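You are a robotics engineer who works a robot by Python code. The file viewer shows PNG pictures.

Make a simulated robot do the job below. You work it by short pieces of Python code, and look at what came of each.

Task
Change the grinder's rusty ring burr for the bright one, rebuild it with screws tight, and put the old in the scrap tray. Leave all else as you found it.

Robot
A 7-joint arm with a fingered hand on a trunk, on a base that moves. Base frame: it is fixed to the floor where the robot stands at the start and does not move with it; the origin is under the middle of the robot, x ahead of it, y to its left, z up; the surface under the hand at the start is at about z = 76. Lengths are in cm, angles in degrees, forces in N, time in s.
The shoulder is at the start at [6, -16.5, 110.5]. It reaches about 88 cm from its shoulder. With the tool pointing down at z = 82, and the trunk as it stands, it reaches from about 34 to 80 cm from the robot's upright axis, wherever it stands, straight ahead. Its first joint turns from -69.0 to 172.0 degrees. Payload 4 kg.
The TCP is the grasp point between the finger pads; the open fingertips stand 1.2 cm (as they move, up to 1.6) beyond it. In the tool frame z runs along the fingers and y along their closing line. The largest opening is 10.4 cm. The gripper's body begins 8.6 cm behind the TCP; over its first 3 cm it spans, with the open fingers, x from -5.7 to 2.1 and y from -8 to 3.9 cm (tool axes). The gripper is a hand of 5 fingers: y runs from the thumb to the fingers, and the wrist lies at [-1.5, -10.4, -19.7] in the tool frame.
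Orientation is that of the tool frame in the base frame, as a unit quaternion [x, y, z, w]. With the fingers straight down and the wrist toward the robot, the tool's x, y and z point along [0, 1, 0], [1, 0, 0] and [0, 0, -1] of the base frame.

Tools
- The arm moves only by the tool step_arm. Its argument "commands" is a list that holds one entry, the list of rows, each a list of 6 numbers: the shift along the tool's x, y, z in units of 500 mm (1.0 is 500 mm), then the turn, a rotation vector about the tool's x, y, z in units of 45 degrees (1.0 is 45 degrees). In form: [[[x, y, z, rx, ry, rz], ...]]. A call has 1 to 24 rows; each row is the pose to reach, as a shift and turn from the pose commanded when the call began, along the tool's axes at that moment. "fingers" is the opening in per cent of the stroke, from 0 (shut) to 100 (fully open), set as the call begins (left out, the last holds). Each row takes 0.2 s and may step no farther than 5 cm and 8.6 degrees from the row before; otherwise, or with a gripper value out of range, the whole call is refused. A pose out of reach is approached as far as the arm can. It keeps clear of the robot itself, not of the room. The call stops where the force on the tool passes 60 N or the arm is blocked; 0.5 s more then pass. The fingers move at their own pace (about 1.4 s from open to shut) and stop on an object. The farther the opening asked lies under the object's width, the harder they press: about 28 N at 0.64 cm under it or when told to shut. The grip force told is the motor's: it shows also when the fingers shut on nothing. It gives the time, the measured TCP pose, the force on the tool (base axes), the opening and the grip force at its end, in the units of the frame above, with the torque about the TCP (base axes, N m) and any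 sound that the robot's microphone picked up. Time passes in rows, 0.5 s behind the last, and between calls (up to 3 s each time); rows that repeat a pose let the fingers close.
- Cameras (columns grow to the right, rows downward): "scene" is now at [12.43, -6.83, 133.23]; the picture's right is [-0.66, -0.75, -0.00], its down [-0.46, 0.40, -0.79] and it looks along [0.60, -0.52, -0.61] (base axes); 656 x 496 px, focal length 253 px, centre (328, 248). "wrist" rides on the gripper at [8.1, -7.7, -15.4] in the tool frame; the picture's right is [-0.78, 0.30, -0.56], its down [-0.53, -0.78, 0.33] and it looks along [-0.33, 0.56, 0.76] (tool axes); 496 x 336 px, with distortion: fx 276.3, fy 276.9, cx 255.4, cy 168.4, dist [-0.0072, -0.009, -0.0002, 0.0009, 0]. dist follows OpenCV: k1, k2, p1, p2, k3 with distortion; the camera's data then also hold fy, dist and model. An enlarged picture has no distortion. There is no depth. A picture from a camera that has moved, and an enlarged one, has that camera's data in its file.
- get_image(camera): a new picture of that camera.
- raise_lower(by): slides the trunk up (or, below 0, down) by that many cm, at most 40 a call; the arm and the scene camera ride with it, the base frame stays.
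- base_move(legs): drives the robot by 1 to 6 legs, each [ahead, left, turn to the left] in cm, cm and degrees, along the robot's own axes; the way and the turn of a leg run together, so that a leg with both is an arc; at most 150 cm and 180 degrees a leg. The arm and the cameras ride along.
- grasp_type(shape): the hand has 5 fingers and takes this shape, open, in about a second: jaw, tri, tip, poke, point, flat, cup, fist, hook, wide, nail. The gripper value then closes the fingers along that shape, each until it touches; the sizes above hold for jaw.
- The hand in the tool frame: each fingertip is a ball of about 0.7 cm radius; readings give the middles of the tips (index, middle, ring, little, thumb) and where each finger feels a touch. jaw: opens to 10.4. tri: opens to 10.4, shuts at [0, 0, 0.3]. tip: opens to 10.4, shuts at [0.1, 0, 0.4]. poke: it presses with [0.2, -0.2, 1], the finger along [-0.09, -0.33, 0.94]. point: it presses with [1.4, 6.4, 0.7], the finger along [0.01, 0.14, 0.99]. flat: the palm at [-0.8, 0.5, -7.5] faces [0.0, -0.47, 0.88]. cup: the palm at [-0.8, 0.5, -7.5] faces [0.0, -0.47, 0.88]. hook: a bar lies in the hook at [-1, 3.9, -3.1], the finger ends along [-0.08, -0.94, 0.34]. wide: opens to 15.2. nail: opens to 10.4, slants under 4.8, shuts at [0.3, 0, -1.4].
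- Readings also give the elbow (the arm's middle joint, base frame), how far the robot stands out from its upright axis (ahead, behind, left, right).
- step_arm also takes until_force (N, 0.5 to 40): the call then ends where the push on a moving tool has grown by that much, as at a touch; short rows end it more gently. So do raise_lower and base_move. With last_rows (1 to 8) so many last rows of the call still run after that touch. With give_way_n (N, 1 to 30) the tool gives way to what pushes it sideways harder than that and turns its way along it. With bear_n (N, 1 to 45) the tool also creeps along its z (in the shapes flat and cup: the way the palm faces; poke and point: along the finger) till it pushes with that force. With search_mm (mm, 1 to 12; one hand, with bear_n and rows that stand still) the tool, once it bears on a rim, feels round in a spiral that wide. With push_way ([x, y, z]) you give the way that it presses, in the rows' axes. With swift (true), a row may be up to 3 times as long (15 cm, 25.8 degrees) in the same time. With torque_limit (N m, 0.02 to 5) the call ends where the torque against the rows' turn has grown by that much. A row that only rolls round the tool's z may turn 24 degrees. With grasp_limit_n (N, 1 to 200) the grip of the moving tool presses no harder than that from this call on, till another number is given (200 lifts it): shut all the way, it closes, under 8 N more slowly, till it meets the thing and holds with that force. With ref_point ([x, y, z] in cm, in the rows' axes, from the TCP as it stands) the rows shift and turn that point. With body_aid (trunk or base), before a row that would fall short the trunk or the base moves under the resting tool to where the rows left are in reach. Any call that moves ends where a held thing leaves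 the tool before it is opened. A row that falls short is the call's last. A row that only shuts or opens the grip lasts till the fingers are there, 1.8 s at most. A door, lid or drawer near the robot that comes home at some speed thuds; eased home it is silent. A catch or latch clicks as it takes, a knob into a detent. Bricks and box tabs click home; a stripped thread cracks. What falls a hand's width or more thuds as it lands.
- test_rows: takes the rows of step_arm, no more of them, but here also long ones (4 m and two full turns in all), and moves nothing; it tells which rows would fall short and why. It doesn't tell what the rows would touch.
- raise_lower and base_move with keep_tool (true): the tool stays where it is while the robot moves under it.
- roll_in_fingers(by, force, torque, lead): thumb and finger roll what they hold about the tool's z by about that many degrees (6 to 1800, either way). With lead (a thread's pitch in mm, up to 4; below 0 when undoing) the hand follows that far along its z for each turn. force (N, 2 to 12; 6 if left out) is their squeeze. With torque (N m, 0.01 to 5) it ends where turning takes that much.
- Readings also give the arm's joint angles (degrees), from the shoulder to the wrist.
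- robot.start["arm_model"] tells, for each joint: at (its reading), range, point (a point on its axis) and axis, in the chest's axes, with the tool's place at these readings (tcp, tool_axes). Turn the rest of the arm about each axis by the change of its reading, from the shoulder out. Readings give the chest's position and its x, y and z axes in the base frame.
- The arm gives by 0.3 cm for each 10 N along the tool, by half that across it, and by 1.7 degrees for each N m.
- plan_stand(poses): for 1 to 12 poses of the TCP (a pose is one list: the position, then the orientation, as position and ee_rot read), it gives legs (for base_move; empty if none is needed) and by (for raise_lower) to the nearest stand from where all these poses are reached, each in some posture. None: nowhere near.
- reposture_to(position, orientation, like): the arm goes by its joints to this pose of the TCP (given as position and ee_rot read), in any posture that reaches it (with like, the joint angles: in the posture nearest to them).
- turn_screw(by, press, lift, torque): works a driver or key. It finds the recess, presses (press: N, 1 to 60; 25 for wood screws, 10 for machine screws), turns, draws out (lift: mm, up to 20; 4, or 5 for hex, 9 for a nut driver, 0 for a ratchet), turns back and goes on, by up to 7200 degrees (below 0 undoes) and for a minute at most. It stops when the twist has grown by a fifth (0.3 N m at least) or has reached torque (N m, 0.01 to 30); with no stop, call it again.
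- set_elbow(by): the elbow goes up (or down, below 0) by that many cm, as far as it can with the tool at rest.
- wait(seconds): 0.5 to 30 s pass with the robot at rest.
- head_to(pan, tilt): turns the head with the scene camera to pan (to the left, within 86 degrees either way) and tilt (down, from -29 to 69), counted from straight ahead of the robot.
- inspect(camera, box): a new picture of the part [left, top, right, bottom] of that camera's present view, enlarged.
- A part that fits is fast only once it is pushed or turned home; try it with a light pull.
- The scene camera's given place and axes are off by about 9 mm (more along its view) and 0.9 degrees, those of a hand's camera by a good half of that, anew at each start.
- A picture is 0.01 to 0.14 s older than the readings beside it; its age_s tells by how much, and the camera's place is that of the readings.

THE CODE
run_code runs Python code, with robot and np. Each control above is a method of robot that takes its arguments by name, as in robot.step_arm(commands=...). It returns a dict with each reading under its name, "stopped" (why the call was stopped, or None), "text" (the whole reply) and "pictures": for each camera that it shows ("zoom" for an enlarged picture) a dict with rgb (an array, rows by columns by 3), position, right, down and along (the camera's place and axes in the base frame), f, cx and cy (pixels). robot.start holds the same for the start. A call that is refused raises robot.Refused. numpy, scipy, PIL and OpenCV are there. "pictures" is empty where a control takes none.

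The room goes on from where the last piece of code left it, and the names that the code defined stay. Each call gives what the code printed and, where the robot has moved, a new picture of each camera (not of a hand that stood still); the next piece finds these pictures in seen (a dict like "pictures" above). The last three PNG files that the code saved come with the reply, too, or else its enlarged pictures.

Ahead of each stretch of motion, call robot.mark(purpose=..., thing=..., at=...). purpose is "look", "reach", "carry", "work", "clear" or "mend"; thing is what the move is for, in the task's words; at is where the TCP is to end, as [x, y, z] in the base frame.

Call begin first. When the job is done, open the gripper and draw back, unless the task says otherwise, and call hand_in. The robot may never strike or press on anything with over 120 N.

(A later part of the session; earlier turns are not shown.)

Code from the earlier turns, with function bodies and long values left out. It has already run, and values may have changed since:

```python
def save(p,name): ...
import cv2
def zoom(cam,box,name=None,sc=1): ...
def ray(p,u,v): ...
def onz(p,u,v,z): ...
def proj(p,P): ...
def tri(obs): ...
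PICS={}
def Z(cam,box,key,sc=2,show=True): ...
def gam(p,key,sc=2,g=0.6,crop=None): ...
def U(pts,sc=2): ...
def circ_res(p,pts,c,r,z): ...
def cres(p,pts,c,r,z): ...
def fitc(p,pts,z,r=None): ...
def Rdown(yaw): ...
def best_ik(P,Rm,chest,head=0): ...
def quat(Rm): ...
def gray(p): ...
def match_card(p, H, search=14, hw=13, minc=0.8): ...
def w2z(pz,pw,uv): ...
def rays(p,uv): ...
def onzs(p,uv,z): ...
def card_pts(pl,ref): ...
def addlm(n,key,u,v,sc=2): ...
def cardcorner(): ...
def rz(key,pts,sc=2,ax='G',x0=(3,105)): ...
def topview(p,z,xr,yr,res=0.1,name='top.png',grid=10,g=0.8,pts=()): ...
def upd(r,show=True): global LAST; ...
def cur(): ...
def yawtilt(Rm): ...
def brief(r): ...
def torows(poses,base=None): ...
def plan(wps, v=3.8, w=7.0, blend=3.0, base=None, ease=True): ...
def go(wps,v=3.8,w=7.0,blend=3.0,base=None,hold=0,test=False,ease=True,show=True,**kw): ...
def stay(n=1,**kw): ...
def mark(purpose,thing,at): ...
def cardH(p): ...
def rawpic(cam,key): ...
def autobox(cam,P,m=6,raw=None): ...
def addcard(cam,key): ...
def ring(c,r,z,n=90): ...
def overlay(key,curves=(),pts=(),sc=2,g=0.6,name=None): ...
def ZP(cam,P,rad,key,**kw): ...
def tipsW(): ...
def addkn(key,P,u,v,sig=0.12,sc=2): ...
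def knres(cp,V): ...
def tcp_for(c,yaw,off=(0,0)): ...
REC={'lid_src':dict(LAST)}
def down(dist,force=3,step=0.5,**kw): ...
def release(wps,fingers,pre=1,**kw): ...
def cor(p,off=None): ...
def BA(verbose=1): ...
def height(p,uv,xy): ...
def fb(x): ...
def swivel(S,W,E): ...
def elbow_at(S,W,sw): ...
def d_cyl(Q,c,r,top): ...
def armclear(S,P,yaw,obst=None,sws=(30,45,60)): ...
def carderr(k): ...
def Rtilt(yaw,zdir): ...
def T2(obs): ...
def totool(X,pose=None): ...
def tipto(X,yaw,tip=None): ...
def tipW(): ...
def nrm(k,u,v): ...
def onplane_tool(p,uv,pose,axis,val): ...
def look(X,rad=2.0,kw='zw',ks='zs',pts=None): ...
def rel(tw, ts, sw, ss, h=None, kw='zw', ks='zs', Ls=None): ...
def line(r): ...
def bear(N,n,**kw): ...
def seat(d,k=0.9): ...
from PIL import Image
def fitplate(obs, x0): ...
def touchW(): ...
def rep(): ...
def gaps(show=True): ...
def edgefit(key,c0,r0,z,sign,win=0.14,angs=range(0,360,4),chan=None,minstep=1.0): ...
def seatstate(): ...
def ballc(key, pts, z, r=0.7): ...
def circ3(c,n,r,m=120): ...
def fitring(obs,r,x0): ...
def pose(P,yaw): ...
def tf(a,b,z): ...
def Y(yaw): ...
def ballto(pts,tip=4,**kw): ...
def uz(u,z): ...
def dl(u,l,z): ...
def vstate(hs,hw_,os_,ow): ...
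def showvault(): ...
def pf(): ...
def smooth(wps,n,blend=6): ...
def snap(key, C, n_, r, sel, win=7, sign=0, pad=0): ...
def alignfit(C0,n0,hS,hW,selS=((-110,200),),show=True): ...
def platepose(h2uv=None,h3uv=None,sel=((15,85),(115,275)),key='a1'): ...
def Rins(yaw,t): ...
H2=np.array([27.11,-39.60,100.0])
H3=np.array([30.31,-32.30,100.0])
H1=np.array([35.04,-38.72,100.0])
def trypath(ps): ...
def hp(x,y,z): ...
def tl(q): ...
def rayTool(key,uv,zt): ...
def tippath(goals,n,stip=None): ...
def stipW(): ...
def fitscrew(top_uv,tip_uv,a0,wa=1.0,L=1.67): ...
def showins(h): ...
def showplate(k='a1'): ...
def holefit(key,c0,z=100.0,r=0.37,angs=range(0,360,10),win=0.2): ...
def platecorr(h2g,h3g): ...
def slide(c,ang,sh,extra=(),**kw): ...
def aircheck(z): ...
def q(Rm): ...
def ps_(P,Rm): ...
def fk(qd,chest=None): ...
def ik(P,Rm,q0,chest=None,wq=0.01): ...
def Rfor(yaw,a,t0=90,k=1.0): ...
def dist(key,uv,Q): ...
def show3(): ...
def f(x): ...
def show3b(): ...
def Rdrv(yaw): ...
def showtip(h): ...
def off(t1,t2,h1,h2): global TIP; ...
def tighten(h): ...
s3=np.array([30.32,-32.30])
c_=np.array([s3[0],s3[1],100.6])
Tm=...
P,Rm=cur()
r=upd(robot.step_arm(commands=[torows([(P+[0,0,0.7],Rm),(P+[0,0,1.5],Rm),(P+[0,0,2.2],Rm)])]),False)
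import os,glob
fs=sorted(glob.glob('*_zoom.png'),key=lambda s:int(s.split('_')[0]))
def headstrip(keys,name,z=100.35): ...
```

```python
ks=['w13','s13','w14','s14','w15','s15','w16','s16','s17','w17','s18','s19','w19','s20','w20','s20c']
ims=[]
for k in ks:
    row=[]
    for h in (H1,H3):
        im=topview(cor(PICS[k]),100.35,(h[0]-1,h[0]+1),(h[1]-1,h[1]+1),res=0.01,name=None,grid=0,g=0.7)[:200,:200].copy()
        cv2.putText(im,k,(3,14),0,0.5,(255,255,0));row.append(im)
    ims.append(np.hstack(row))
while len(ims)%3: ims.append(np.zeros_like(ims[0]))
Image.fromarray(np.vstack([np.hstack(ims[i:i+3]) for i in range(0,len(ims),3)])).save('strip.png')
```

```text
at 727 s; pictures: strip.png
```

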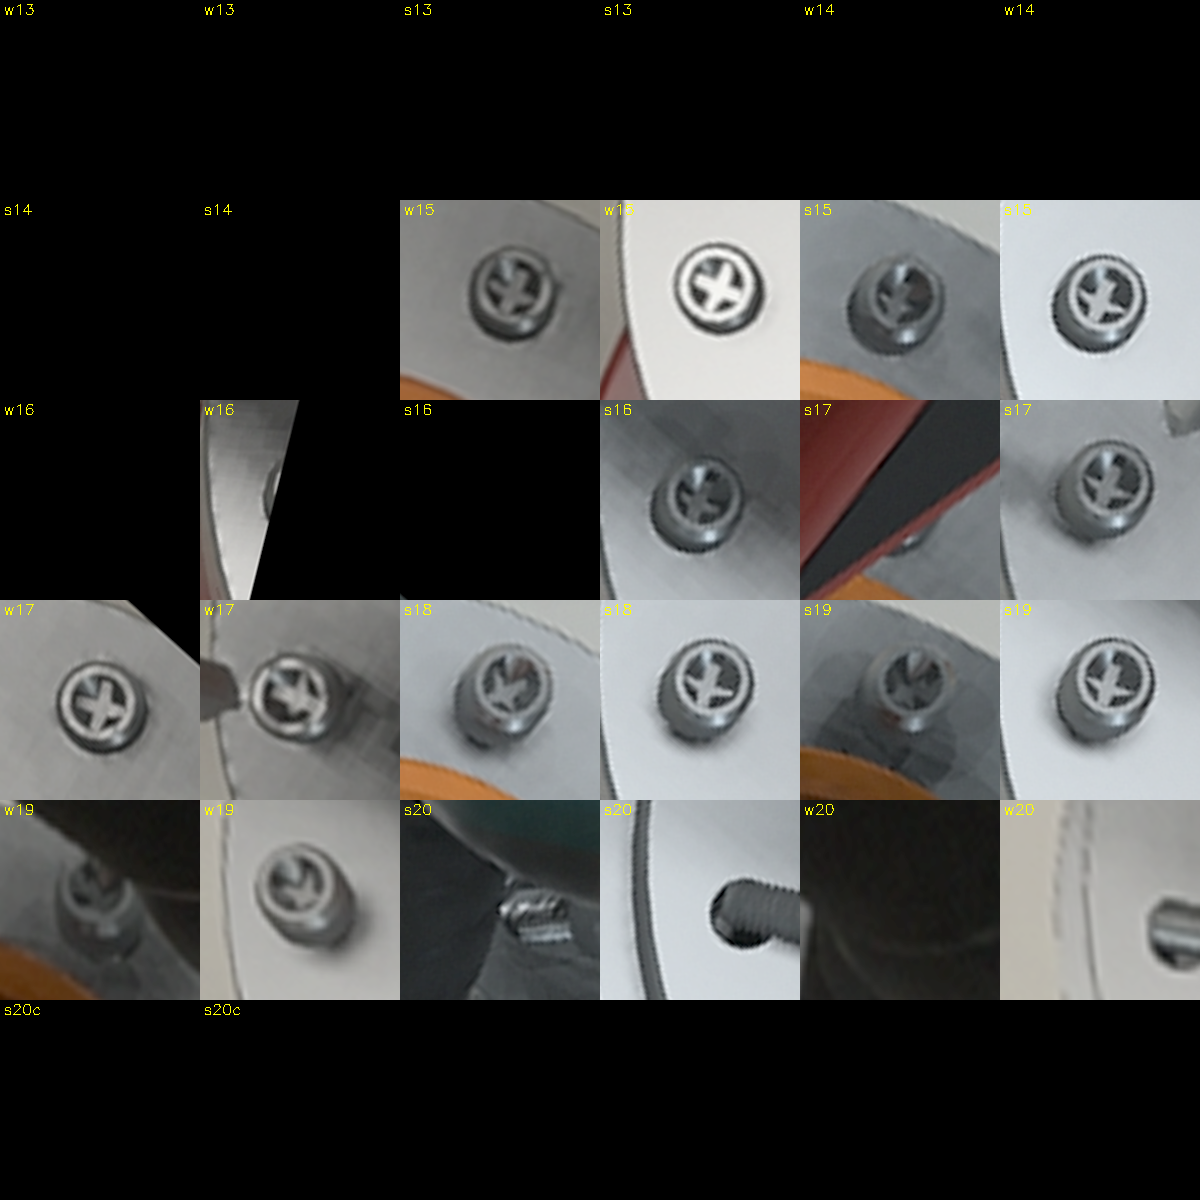

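```python
P,Rm=cur()
ZP('wrist',np.array([s3[0],s3[1],100.6]),1.5,'a2')
o,d_=rays(cor(PICS['a2']),U([(503,213)]));o=(o-P)@Rm;d_=d_[0]@Rm;TIP=o+d_*(16.1-o[2])/d_[2];print(TIP)
DA=(TIP-np.array([-0.35,0.0,0]));DA/=np.linalg.norm(DA);print(DA)
HB=np.array([58.46,-66.48])
wps=[tipto([30.5,-33,104.2],Rm),tipto([39,-50,104.5],Rdrv(25)),tipto([54,-64,93],Rdrv(-20)),tipto([*HB,88.5],Rdrv(-27)),tipto([*HB,84.8],Rdrv(-27))]
ps=plan(wps,v=3.4,w=6.5,blend=3);ps+=[ps[-1]];t=trypath(ps);print(len(ps),t)
if t.startswith('every') and len(ps)<=24:
    mark('carry','electric driver',ps[-1][0]-[0,0,8.5])
    r=upd(robot.step_arm(commands=[torows(ps)]),False);line(r);pf();print(r['joint angles'],r['elbow'],r['chest position'],tipW())
    c_=np.array([*HB,85.5])
    ZP('wrist',c_,4,'a2');overlay('a2',pts=[tipW(),np.r_[HB,82.7]])
    ZP('scene',c_+[0,0,2],6,'a1');overlay('a1',pts=[tipW(),np.r_[HB,82.7]])
```

```text
[-0.39 -0.19 16.1 ]
[-0.   -0.01  1.  ]
20 every row is in reach
  t 731.9 P [58.47, -66.2, 101.09] F [-0.8, -0.4, -3.7] mean None T [0.04, -0.02, -0.01] None None
   [0.72, 2.16, 0.38] [-1.59, -2.42, 0.05] [[0.53, 1.82, 0.28], [-1.12, 2.45, 0.53], [-2.36, 1.37, -0.01], None, [-1.4, -1.95, 0.13]] 3.09 28.2
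[37.5, 44.3, -13.1, 50.1, 36.1, -52.3, 10.6] [18.04, -50.63, 122.67] [-4.13, -11.53, 141.02] [ 58.3  -66.51  84.99]
at 732 s; pictures: scene, wrist, a2.png, a1.png
```

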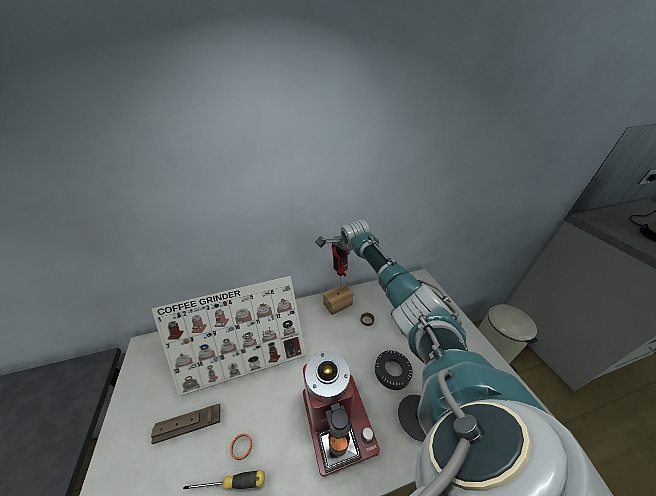

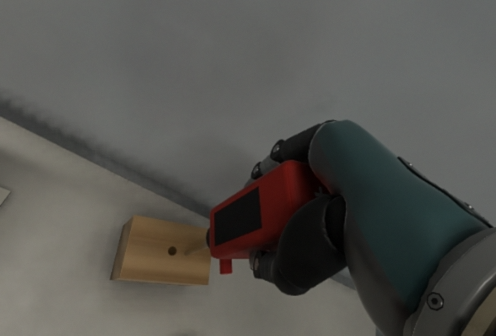

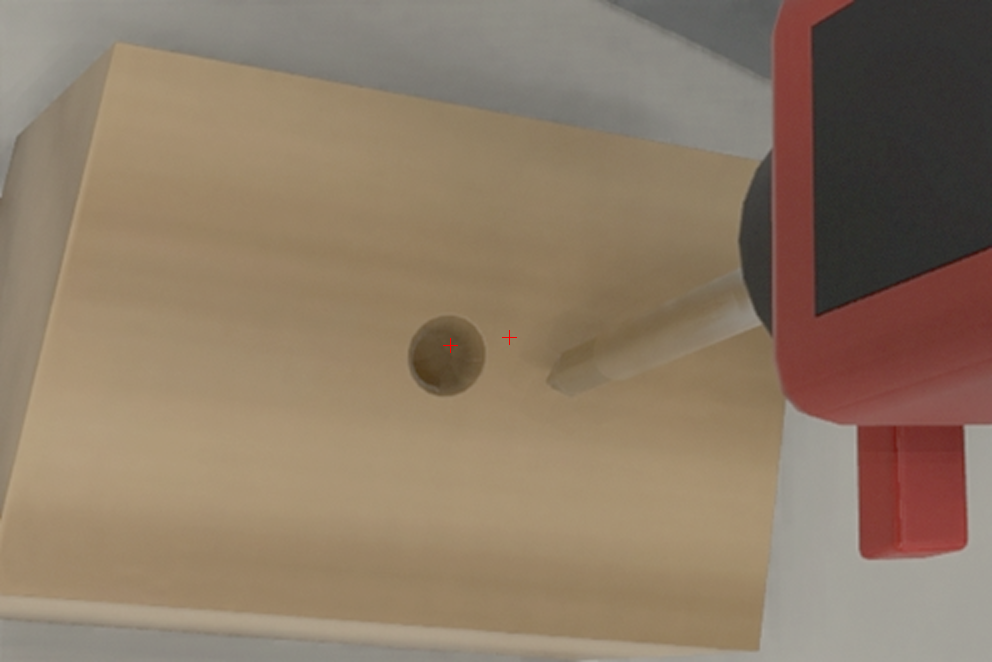

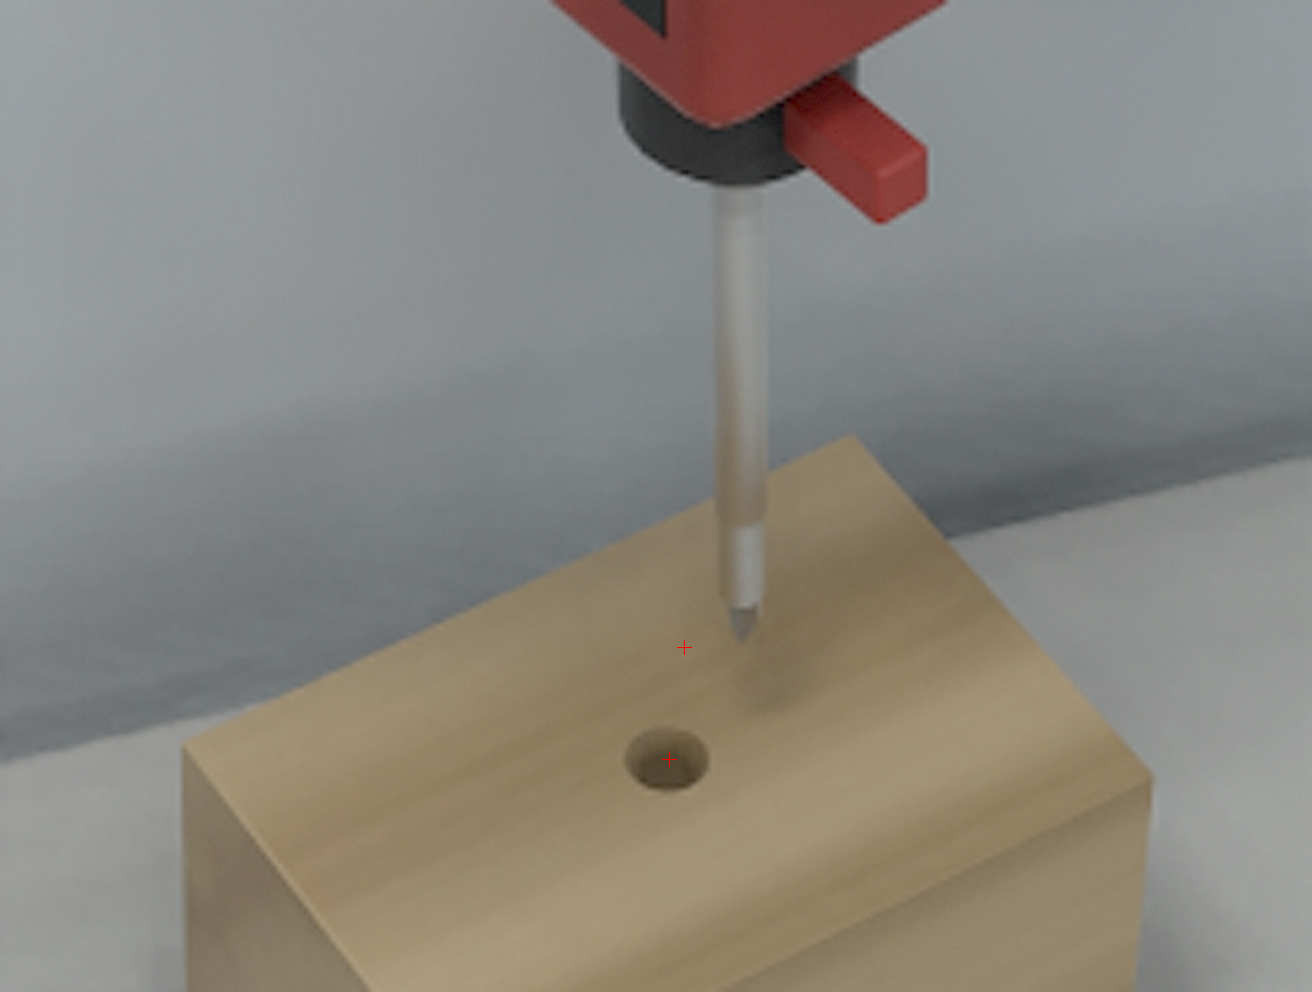

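```python
dd=off((742,641),(550,379),(667,759),(447,355))
P,Rm=cur()
DA=(TIP-np.array([-0.4,-0.05,0]));DA/=np.linalg.norm(DA);print(DA)
tgt=tipW()+np.r_[dd[:2],dd[2]+0.8]
Rn=Rdrv(-32)
ps=smooth([tipto(tgt,Rn)],4);ps+=[ps[-1]]
r=upd(robot.step_arm(commands=[torows(ps)]),False);line(r);pf();print(tipW(),tgt)
c_=np.array([*HB,83.5])
ZP('wrist',c_,2,'a2');overlay('a2',pts=[tipW(),np.r_[HB,82.7]])
ZP('scene',c_+[0,0,2],5,'a1');overlay('a1',pts=[tipW(),np.r_[HB,82.7]])
```

```text
tip [ 57.72 -66.97  85.26] 0.002 [-1.07 -0.49 15.82] head [ 58.32 -66.33  82.96] 0.021 d [ 0.6   0.64 -2.31]
[-0.04 -0.03  1.  ]
  t 733.2 P [58.65, -66.13, 99.7] F [0.4, 0.2, -3.1] mean None T [0.03, -0.01, -0.01] None None
   [0.72, 2.16, 0.38] [-1.59, -2.42, 0.05] [[0.51, 1.75, 0.29], [-1.16, 2.51, 0.53], [-2.32, 1.35, 0.07], None, [-1.44, -1.91, 0.11]] 3.09 28.1
[ 58.42 -66.58  83.85] [ 58.32 -66.33  83.76]
at 733 s; pictures: scene, wrist, a2.png, a1.png
```

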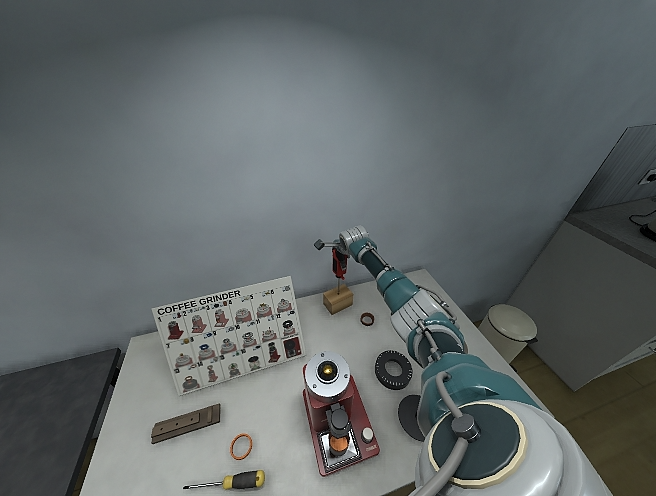

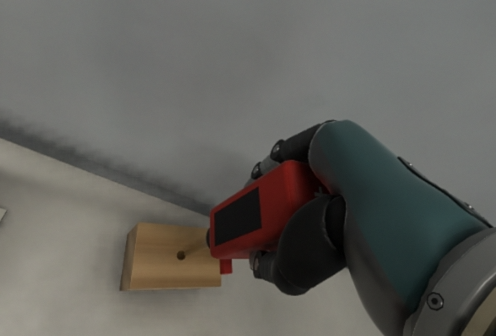

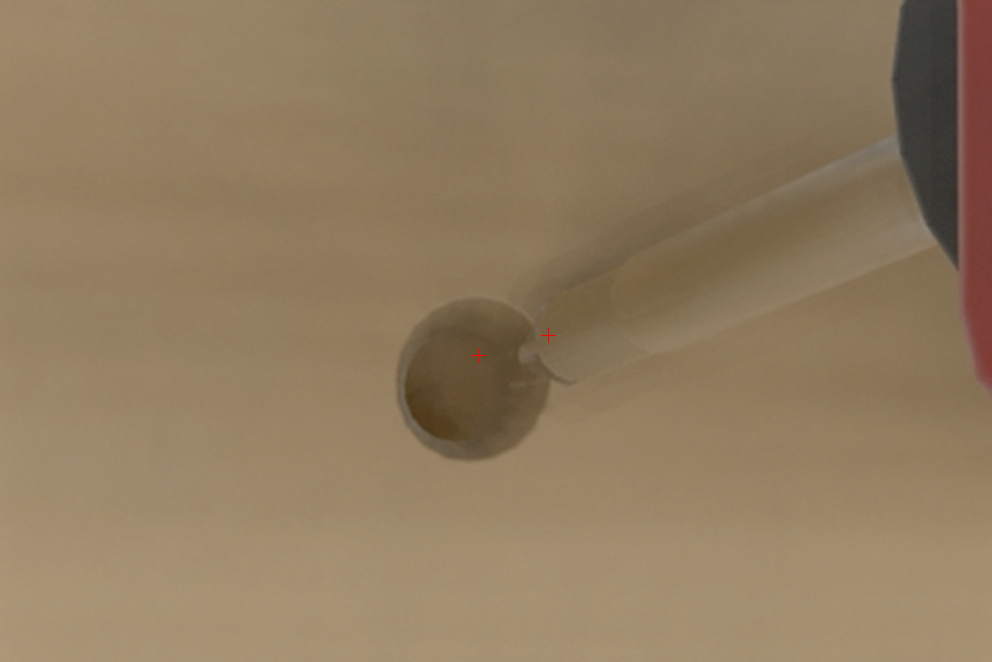

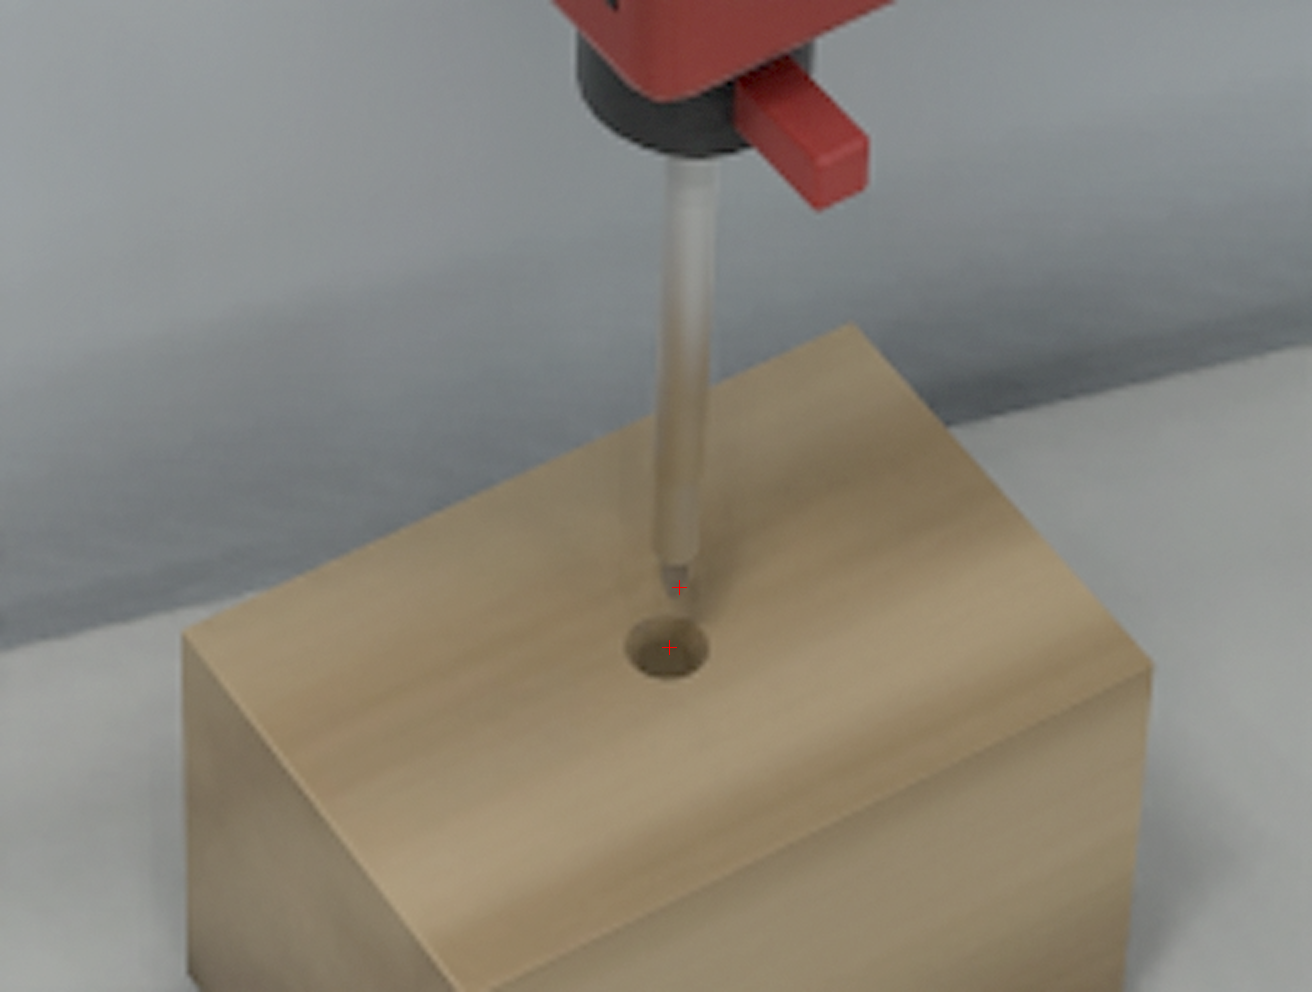

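```python
r=upd(robot.raise_lower(by=-7.8,until_force=4),False);line(r);pf();print(tipW(),r['chest position'])
ZP('scene',np.array([*HB,87]),7,'a1');overlay('a1',pts=[np.r_[HB,82.7]])
```

```text
t 738.6 P [58.76, -66.03, 92.36] F [-1.1, 0.2, 0.5] mean None T [0.02, 0.02, 0.01] None the force on the tool changed by as much as was asked; the commanded pose is now the measured one
   [0.72, 2.16, 0.38] [-1.59, -2.42, 0.05] [[0.5, 1.85, 0.29], [-1.19, 2.52, 0.45], [-2.29, 1.55, 0.01], None, [-1.34, -1.89, -0.02]] 3.1 27.6
[ 58.47 -66.44  76.51] [-4.25, -11.43, 133.38]
at 739 s; pictures: scene, wrist, a1.png
```

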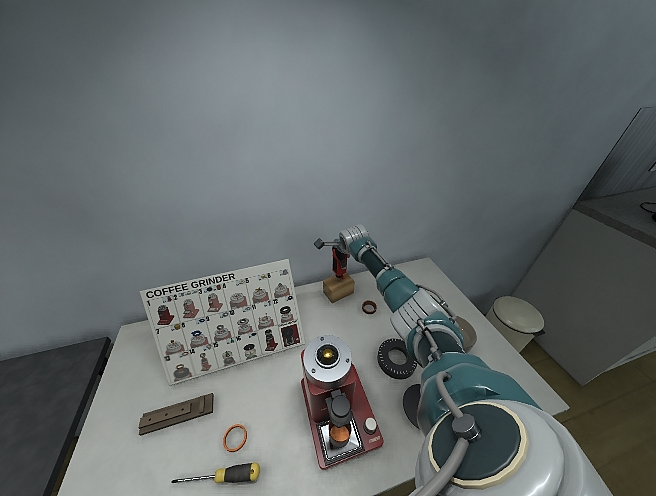

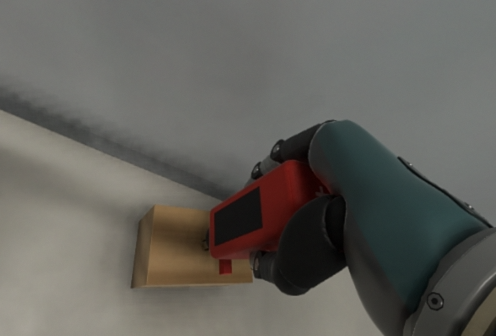

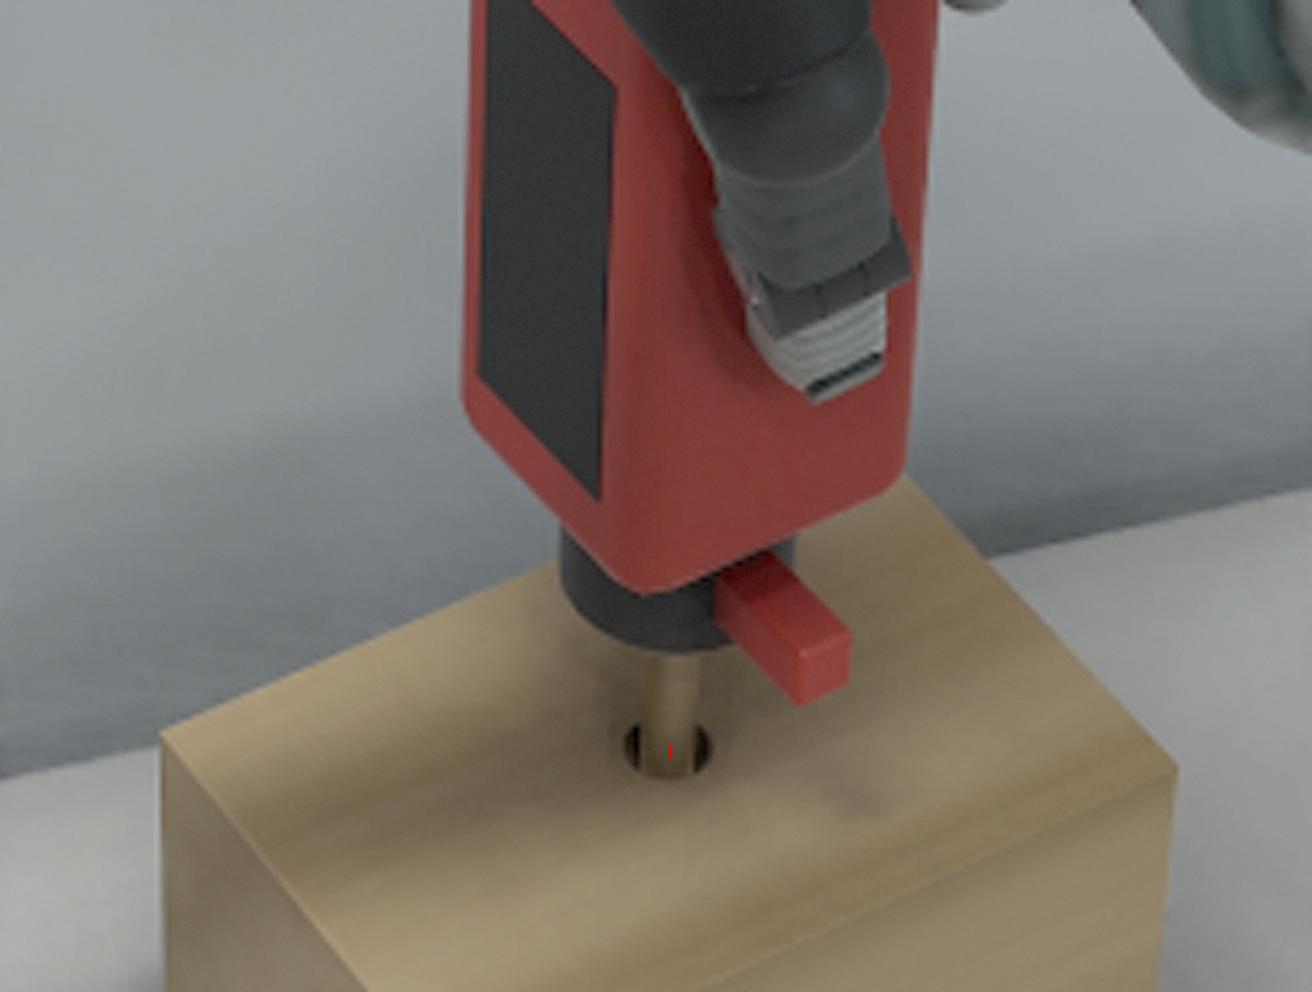

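```python
P,Rm=cur()
mark('clear','electric driver',P+[0,0,9.5])
ps=[(P,Rm)]*3+smooth([(P+[0,0,9.5],Rm)],6)
r=upd(robot.step_arm(commands=[torows(ps)],fingers=80),False);line(r);pf()
Z('scene',[146,258,222,330],'c1');Z('scene',[220,252,310,322],'c2');Z('scene',[160,310,310,390],'c3')
```

```text
t 742.0 P [58.65, -65.93, 101.57] F [0.1, 0.9, -0.1] mean None T [-0.04, 0.01, -0.01] None None
   [0.56, 4.84, 0.4] [-0.11, -5.0, 0.34] None 8.35 0.1
at 742 s; pictures: scene, wrist, c1.png, c2.png, c3.png
```

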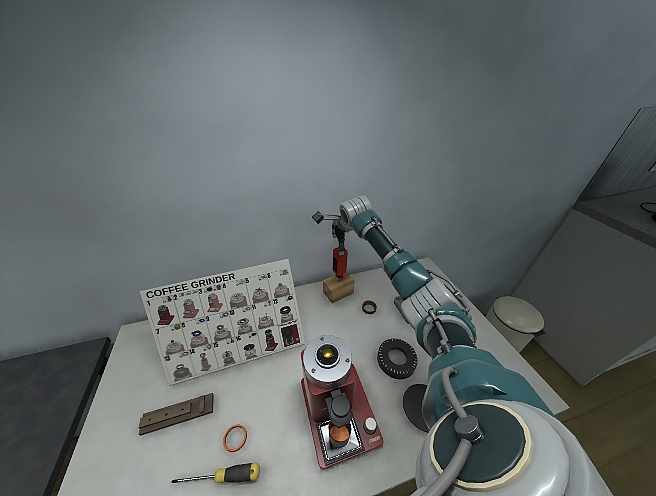

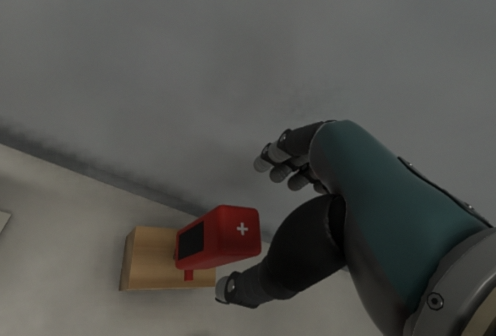

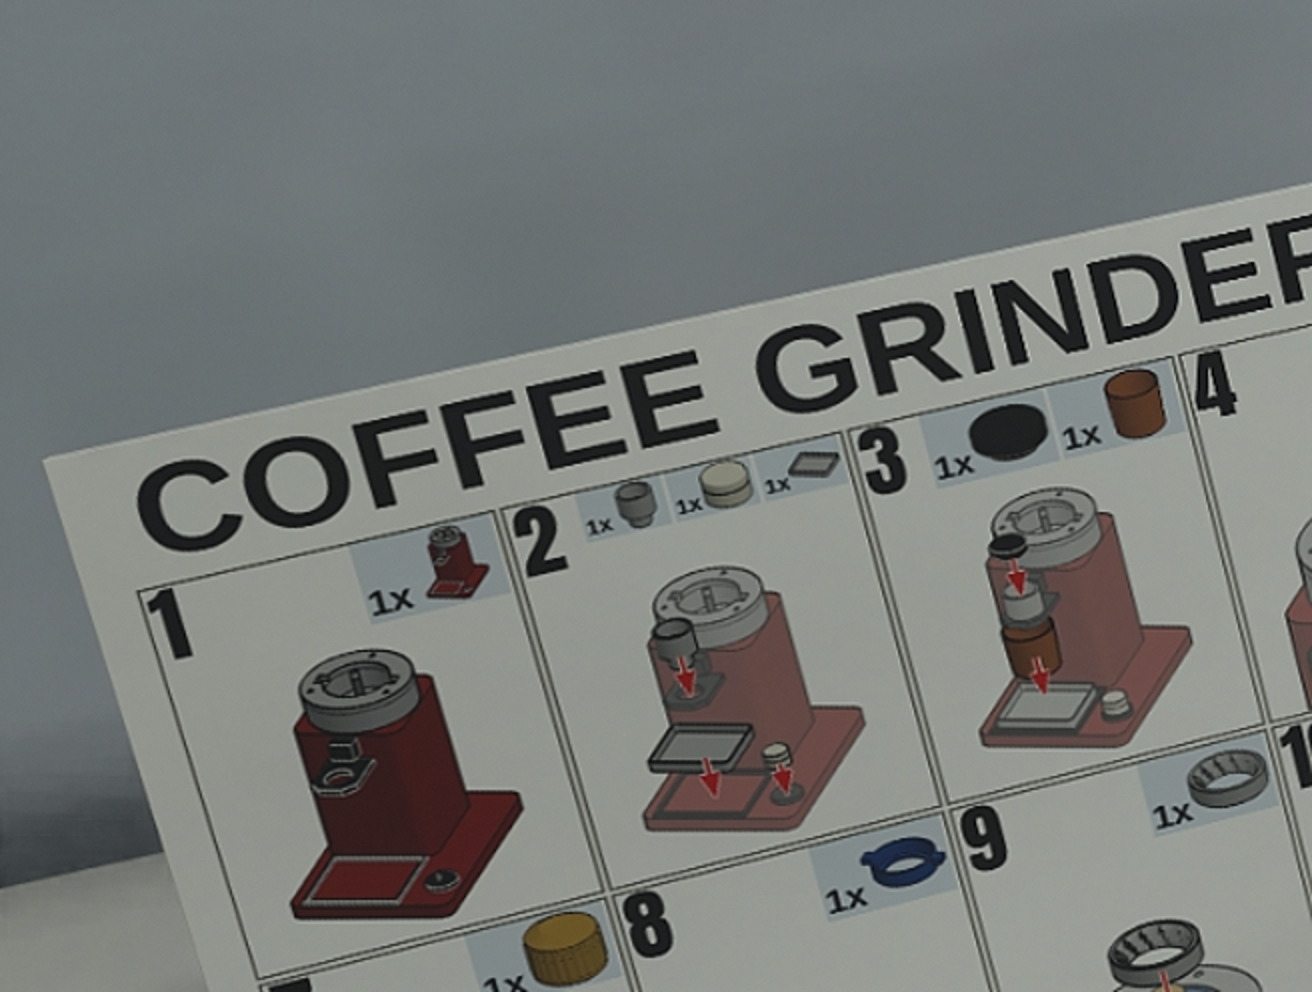

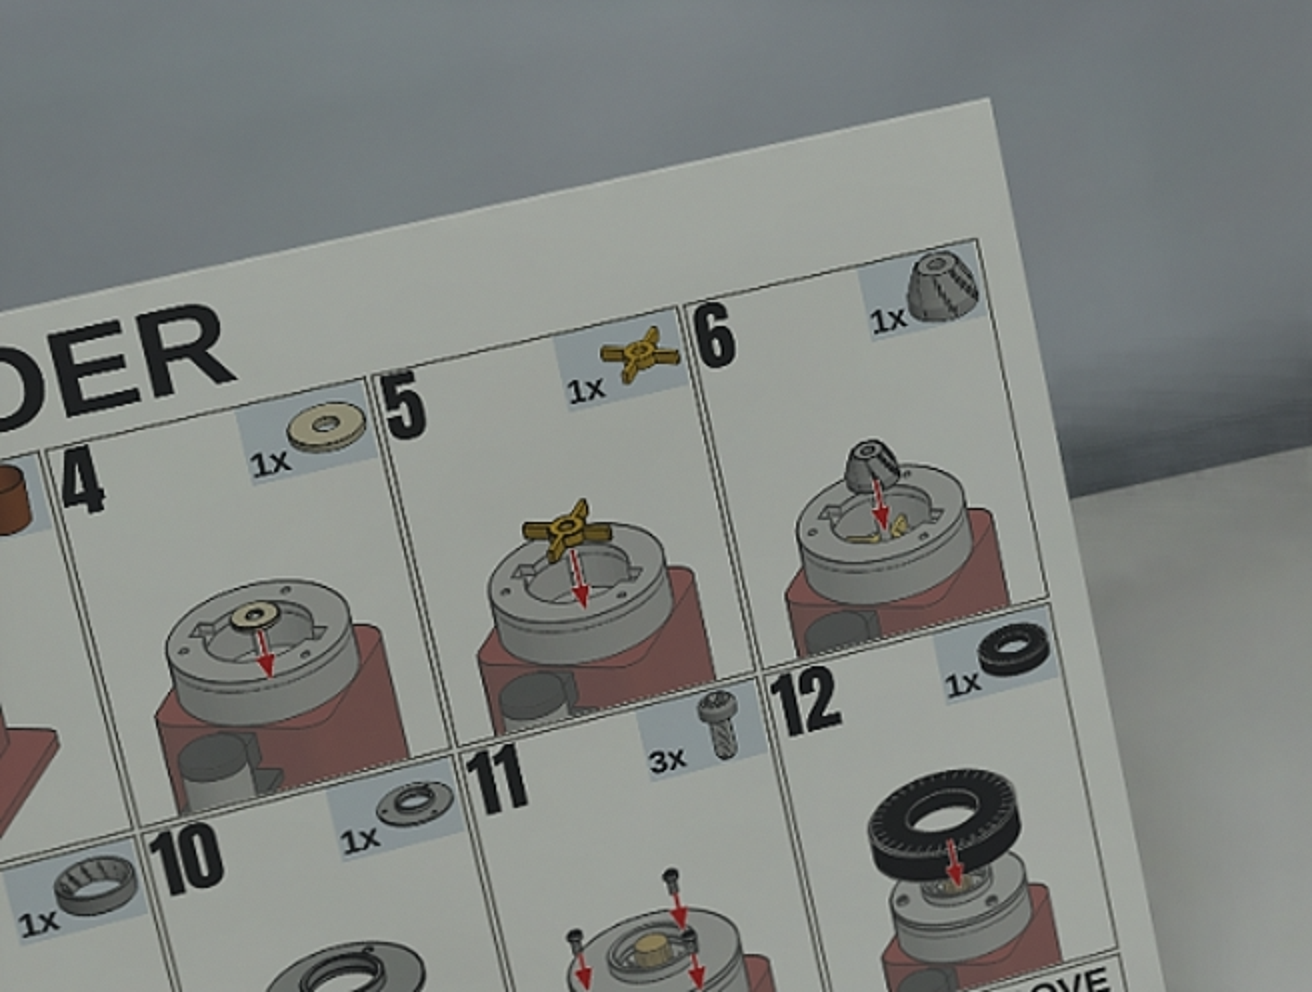

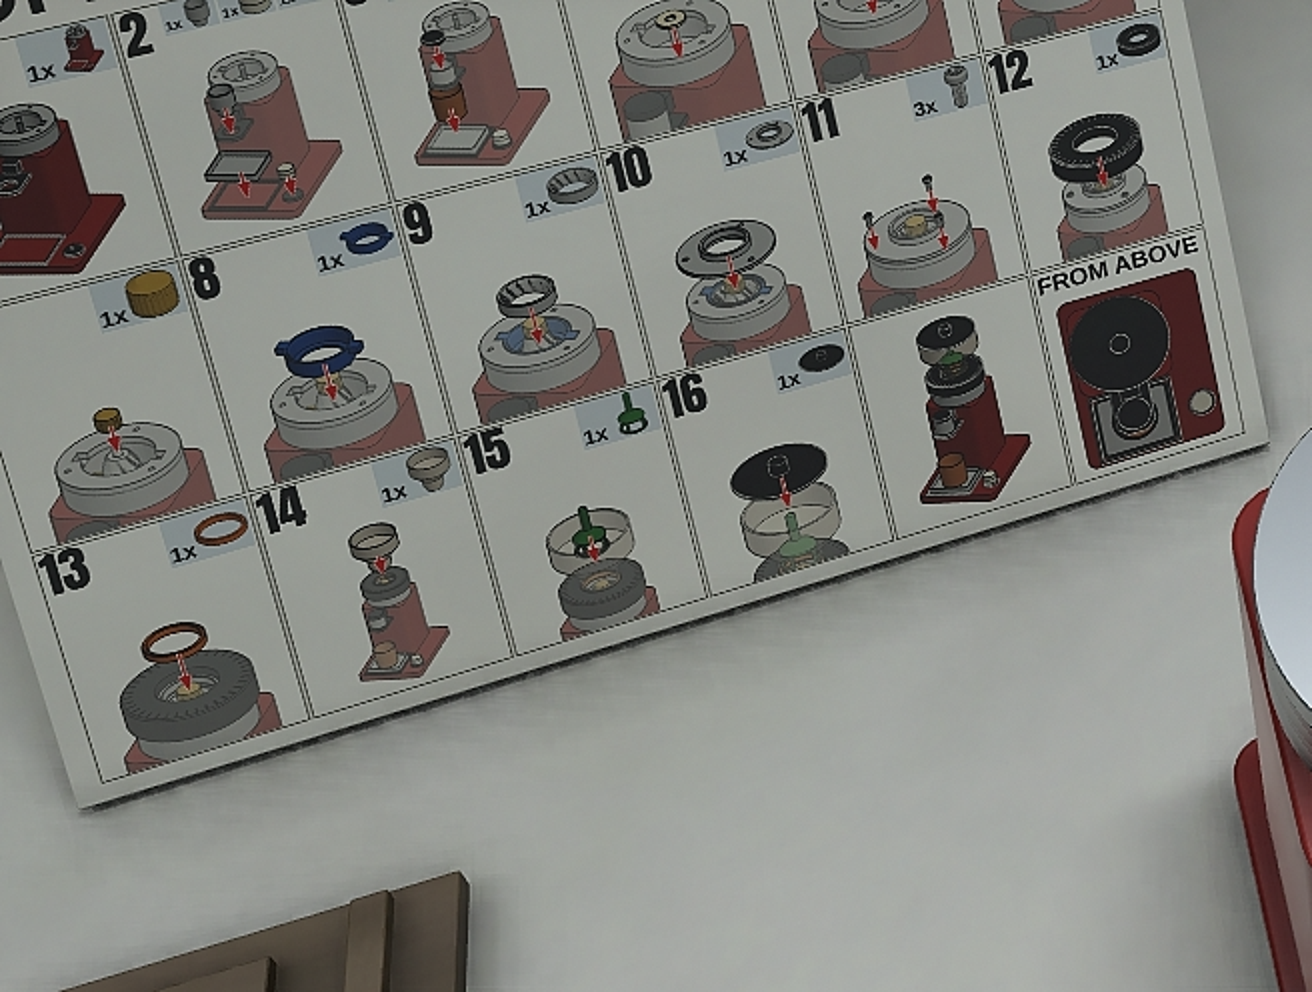

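```python
ZP('scene',np.array([25.25,-61.0,78.5]),7.5,'a1');overlay('a1',curves=[ring([25.25,-61.0],6.05,78.9),ring([25.25,-61.0],3.0,78.9)])
ims=[]
for k,c_,z in (('a1',(25.25,-61.0),78.9),('s5_col',(30.82,-36.88),101.6),('w8_col',(30.82,-36.88),101.6),('s10_col',(25.25,-61.0),78.9)):
    im=topview(cor(PICS[k]),z,(c_[0]-7,c_[0]+7),(c_[1]-7,c_[1]+7),res=0.025,name=None,grid=0,g=0.55)[:560,:560].copy()
    cv2.putText(im,k,(3,14),0,0.5,(255,255,0));cv2.drawMarker(im,(280,280),(255,0,255),cv2.MARKER_CROSS,20);ims.append(im)
Image.fromarray(np.vstack([np.hstack(ims[:2]),np.hstack(ims[2:])])).save('strip.png')
for k in ('col_src','col_up','col_dst'): print(k,{kk:REC[k][kk] for kk in ('position','ee_rot','gripper_width','finger_force','fingertips','chest position','robot x, y, heading') if kk in REC[k]})
print(onzs(cor(PICS['a1']),U([(656,496)]),78.9))
```

```text
col_src {'position': [30.68, -37.07, 100.6], 'ee_rot': [0.572, 0.82, -0.002, 0.0], 'gripper_width': 11.38, 'finger_force': 21.8, 'fingertips': [[0.6, 6.71, -0.17], [-1.12, 6.52, 0.12], [-2.75, 6.07, 0.05], [-4.29, 5.71, -1.87], [0.06, -6.39, -0.03]], 'chest position': [0.01, -0.47, 130.52], 'robot x, y, heading': [0.27, -0.45, 0.4]}
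col_up {'position': [30.69, -37.02, 105.32], 'ee_rot': [0.573, 0.82, 0.002, -0.001], 'gripper_width': 11.24, 'finger_force': 22.0, 'fingertips': [[0.72, 6.7, -0.24], [-0.96, 6.52, 0.2], [-2.7, 6.06, 0.04], [-4.29, 5.71, -1.87], [-0.21, -6.43, -0.05]], 'chest position': [0.08, -0.49, 130.51], 'robot x, y, heading': [0.27, -0.45, 0.4]}
col_dst {'position': [25.14, -61.12, 77.64], 'ee_rot': [0.907, 0.421, -0.001, -0.001], 'gripper_width': 11.25, 'finger_force': 22.1, 'fingertips': [[0.62, 6.6, -0.3], [-0.97, 6.4, 0.22], [-2.64, 5.91, 0.01], [-4.29, 5.71, -1.87], [-0.11, -6.44, -0.1]], 'chest position': [0.05, -0.53, 130.56], 'robot x, y, heading': [0.27, -0.45, 0.4]}
[[ 24.91 -60.77  78.9 ]]
at 742 s; pictures: a1.png, strip.png
```

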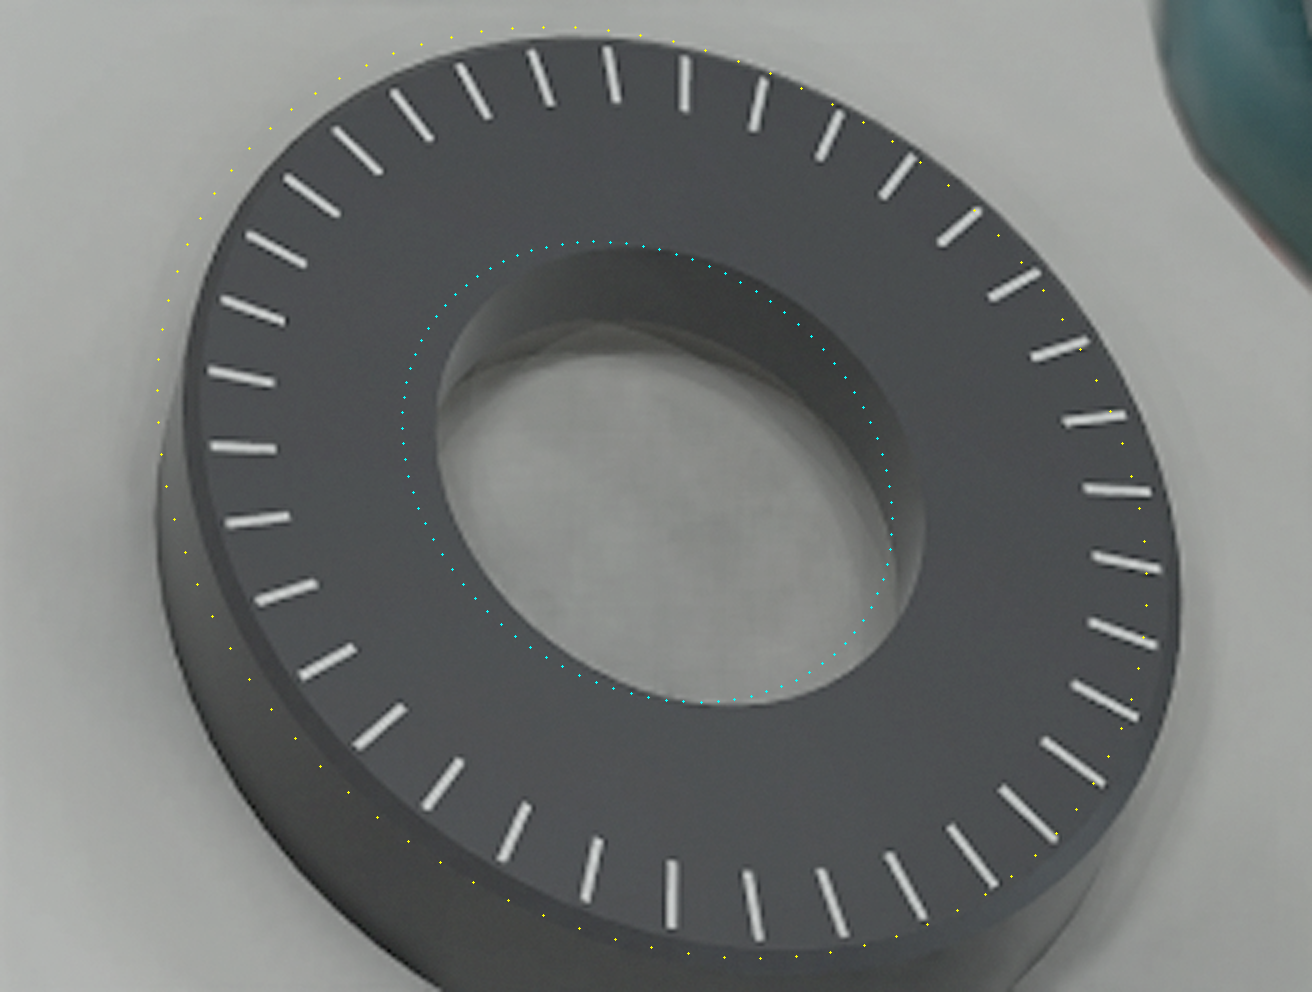

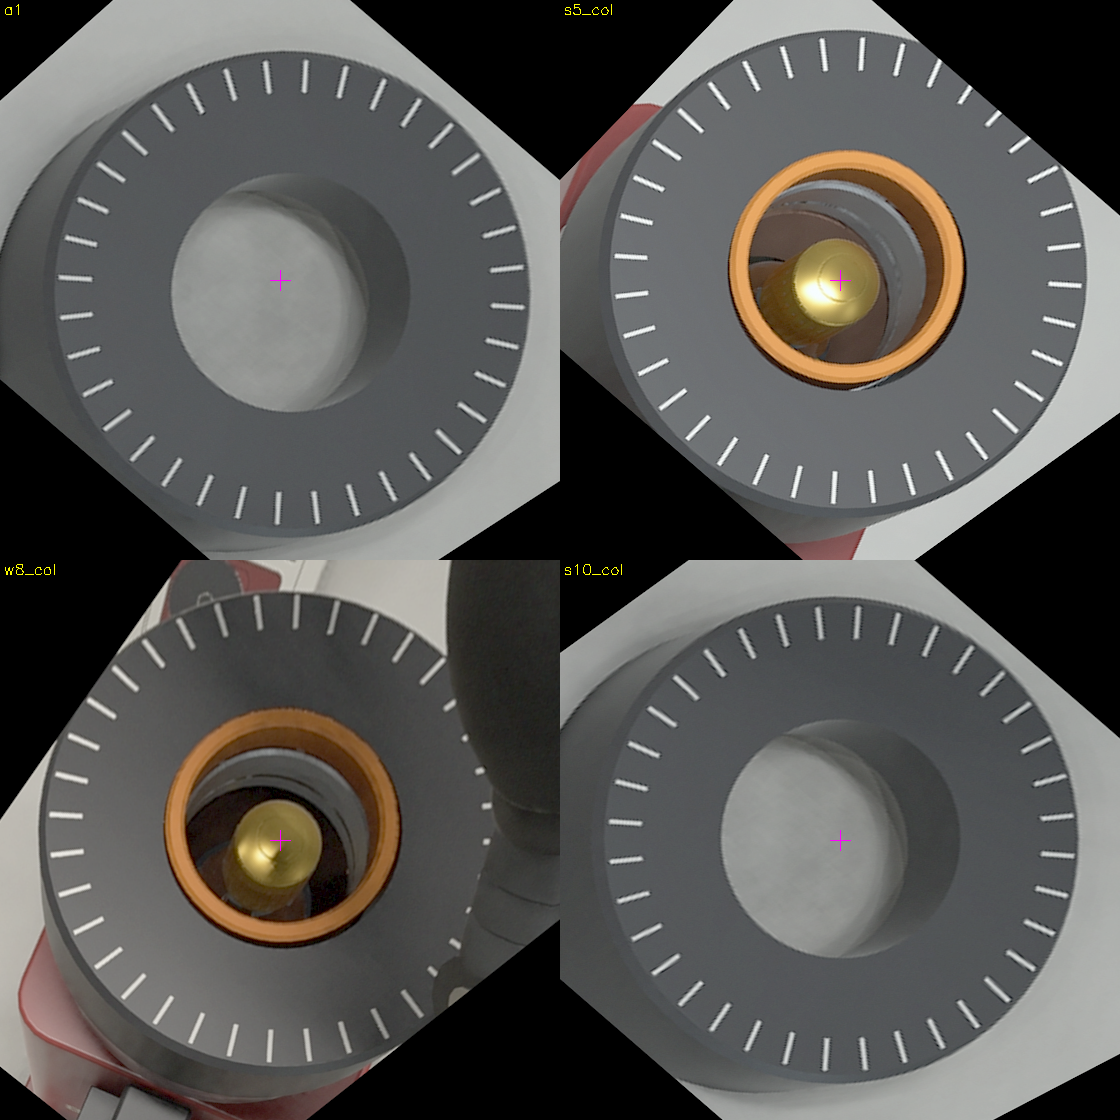

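```python
COL=np.array([24.95,-61.27])
Pc=tcp_for([*COL,77.65],-40,(-0.3,0.1));print(Pc)
mark('reach','collar',Pc)
r=upd(robot.grasp_type(shape='wide'),False);line(r)
P,Rm=cur()
wps=[(np.array([47,-64,102.5]),Rdown(-34)),(np.array([27,-61.5,92]),Rdown(-40)),(Pc+[0,0,8.5],Rdown(-40)),(Pc+[0,0,4.5],Rdown(-40))]
r=go(wps,v=3.8,blend=5,fingers=92,grasp_limit_n=22,show=False);line(r);pf();print(r['joint angles'],r['elbow'],r['chest position'])
ZP('wrist',np.array([*COL,78.9]),8,'a2');overlay('a2',curves=[ring(COL,5.95,78.9),ring(COL,3.0,78.9)])
```

```text
[ 25.07 -60.98  77.65]
  t 742.9 P [58.63, -65.95, 101.55] F [0.5, 0.8, 0.3] mean None T [0.0, 0.0, -0.02] None None
  t 746.9 P [25.32, -61.04, 82.19] F [-0.1, -0.1, -0.1] mean None T [0.01, 0.0, 0.0] None None
   [0.64, 7.63, -0.88] [0.05, -7.86, -0.89] None 13.93 0.1
[-36.4, 32.8, 25.0, 102.3, 19.1, -46.3, 37.5] [-13.66, -46.6, 109.8] [-4.49, -11.44, 133.5]
at 747 s; pictures: scene, wrist, a2.png
```

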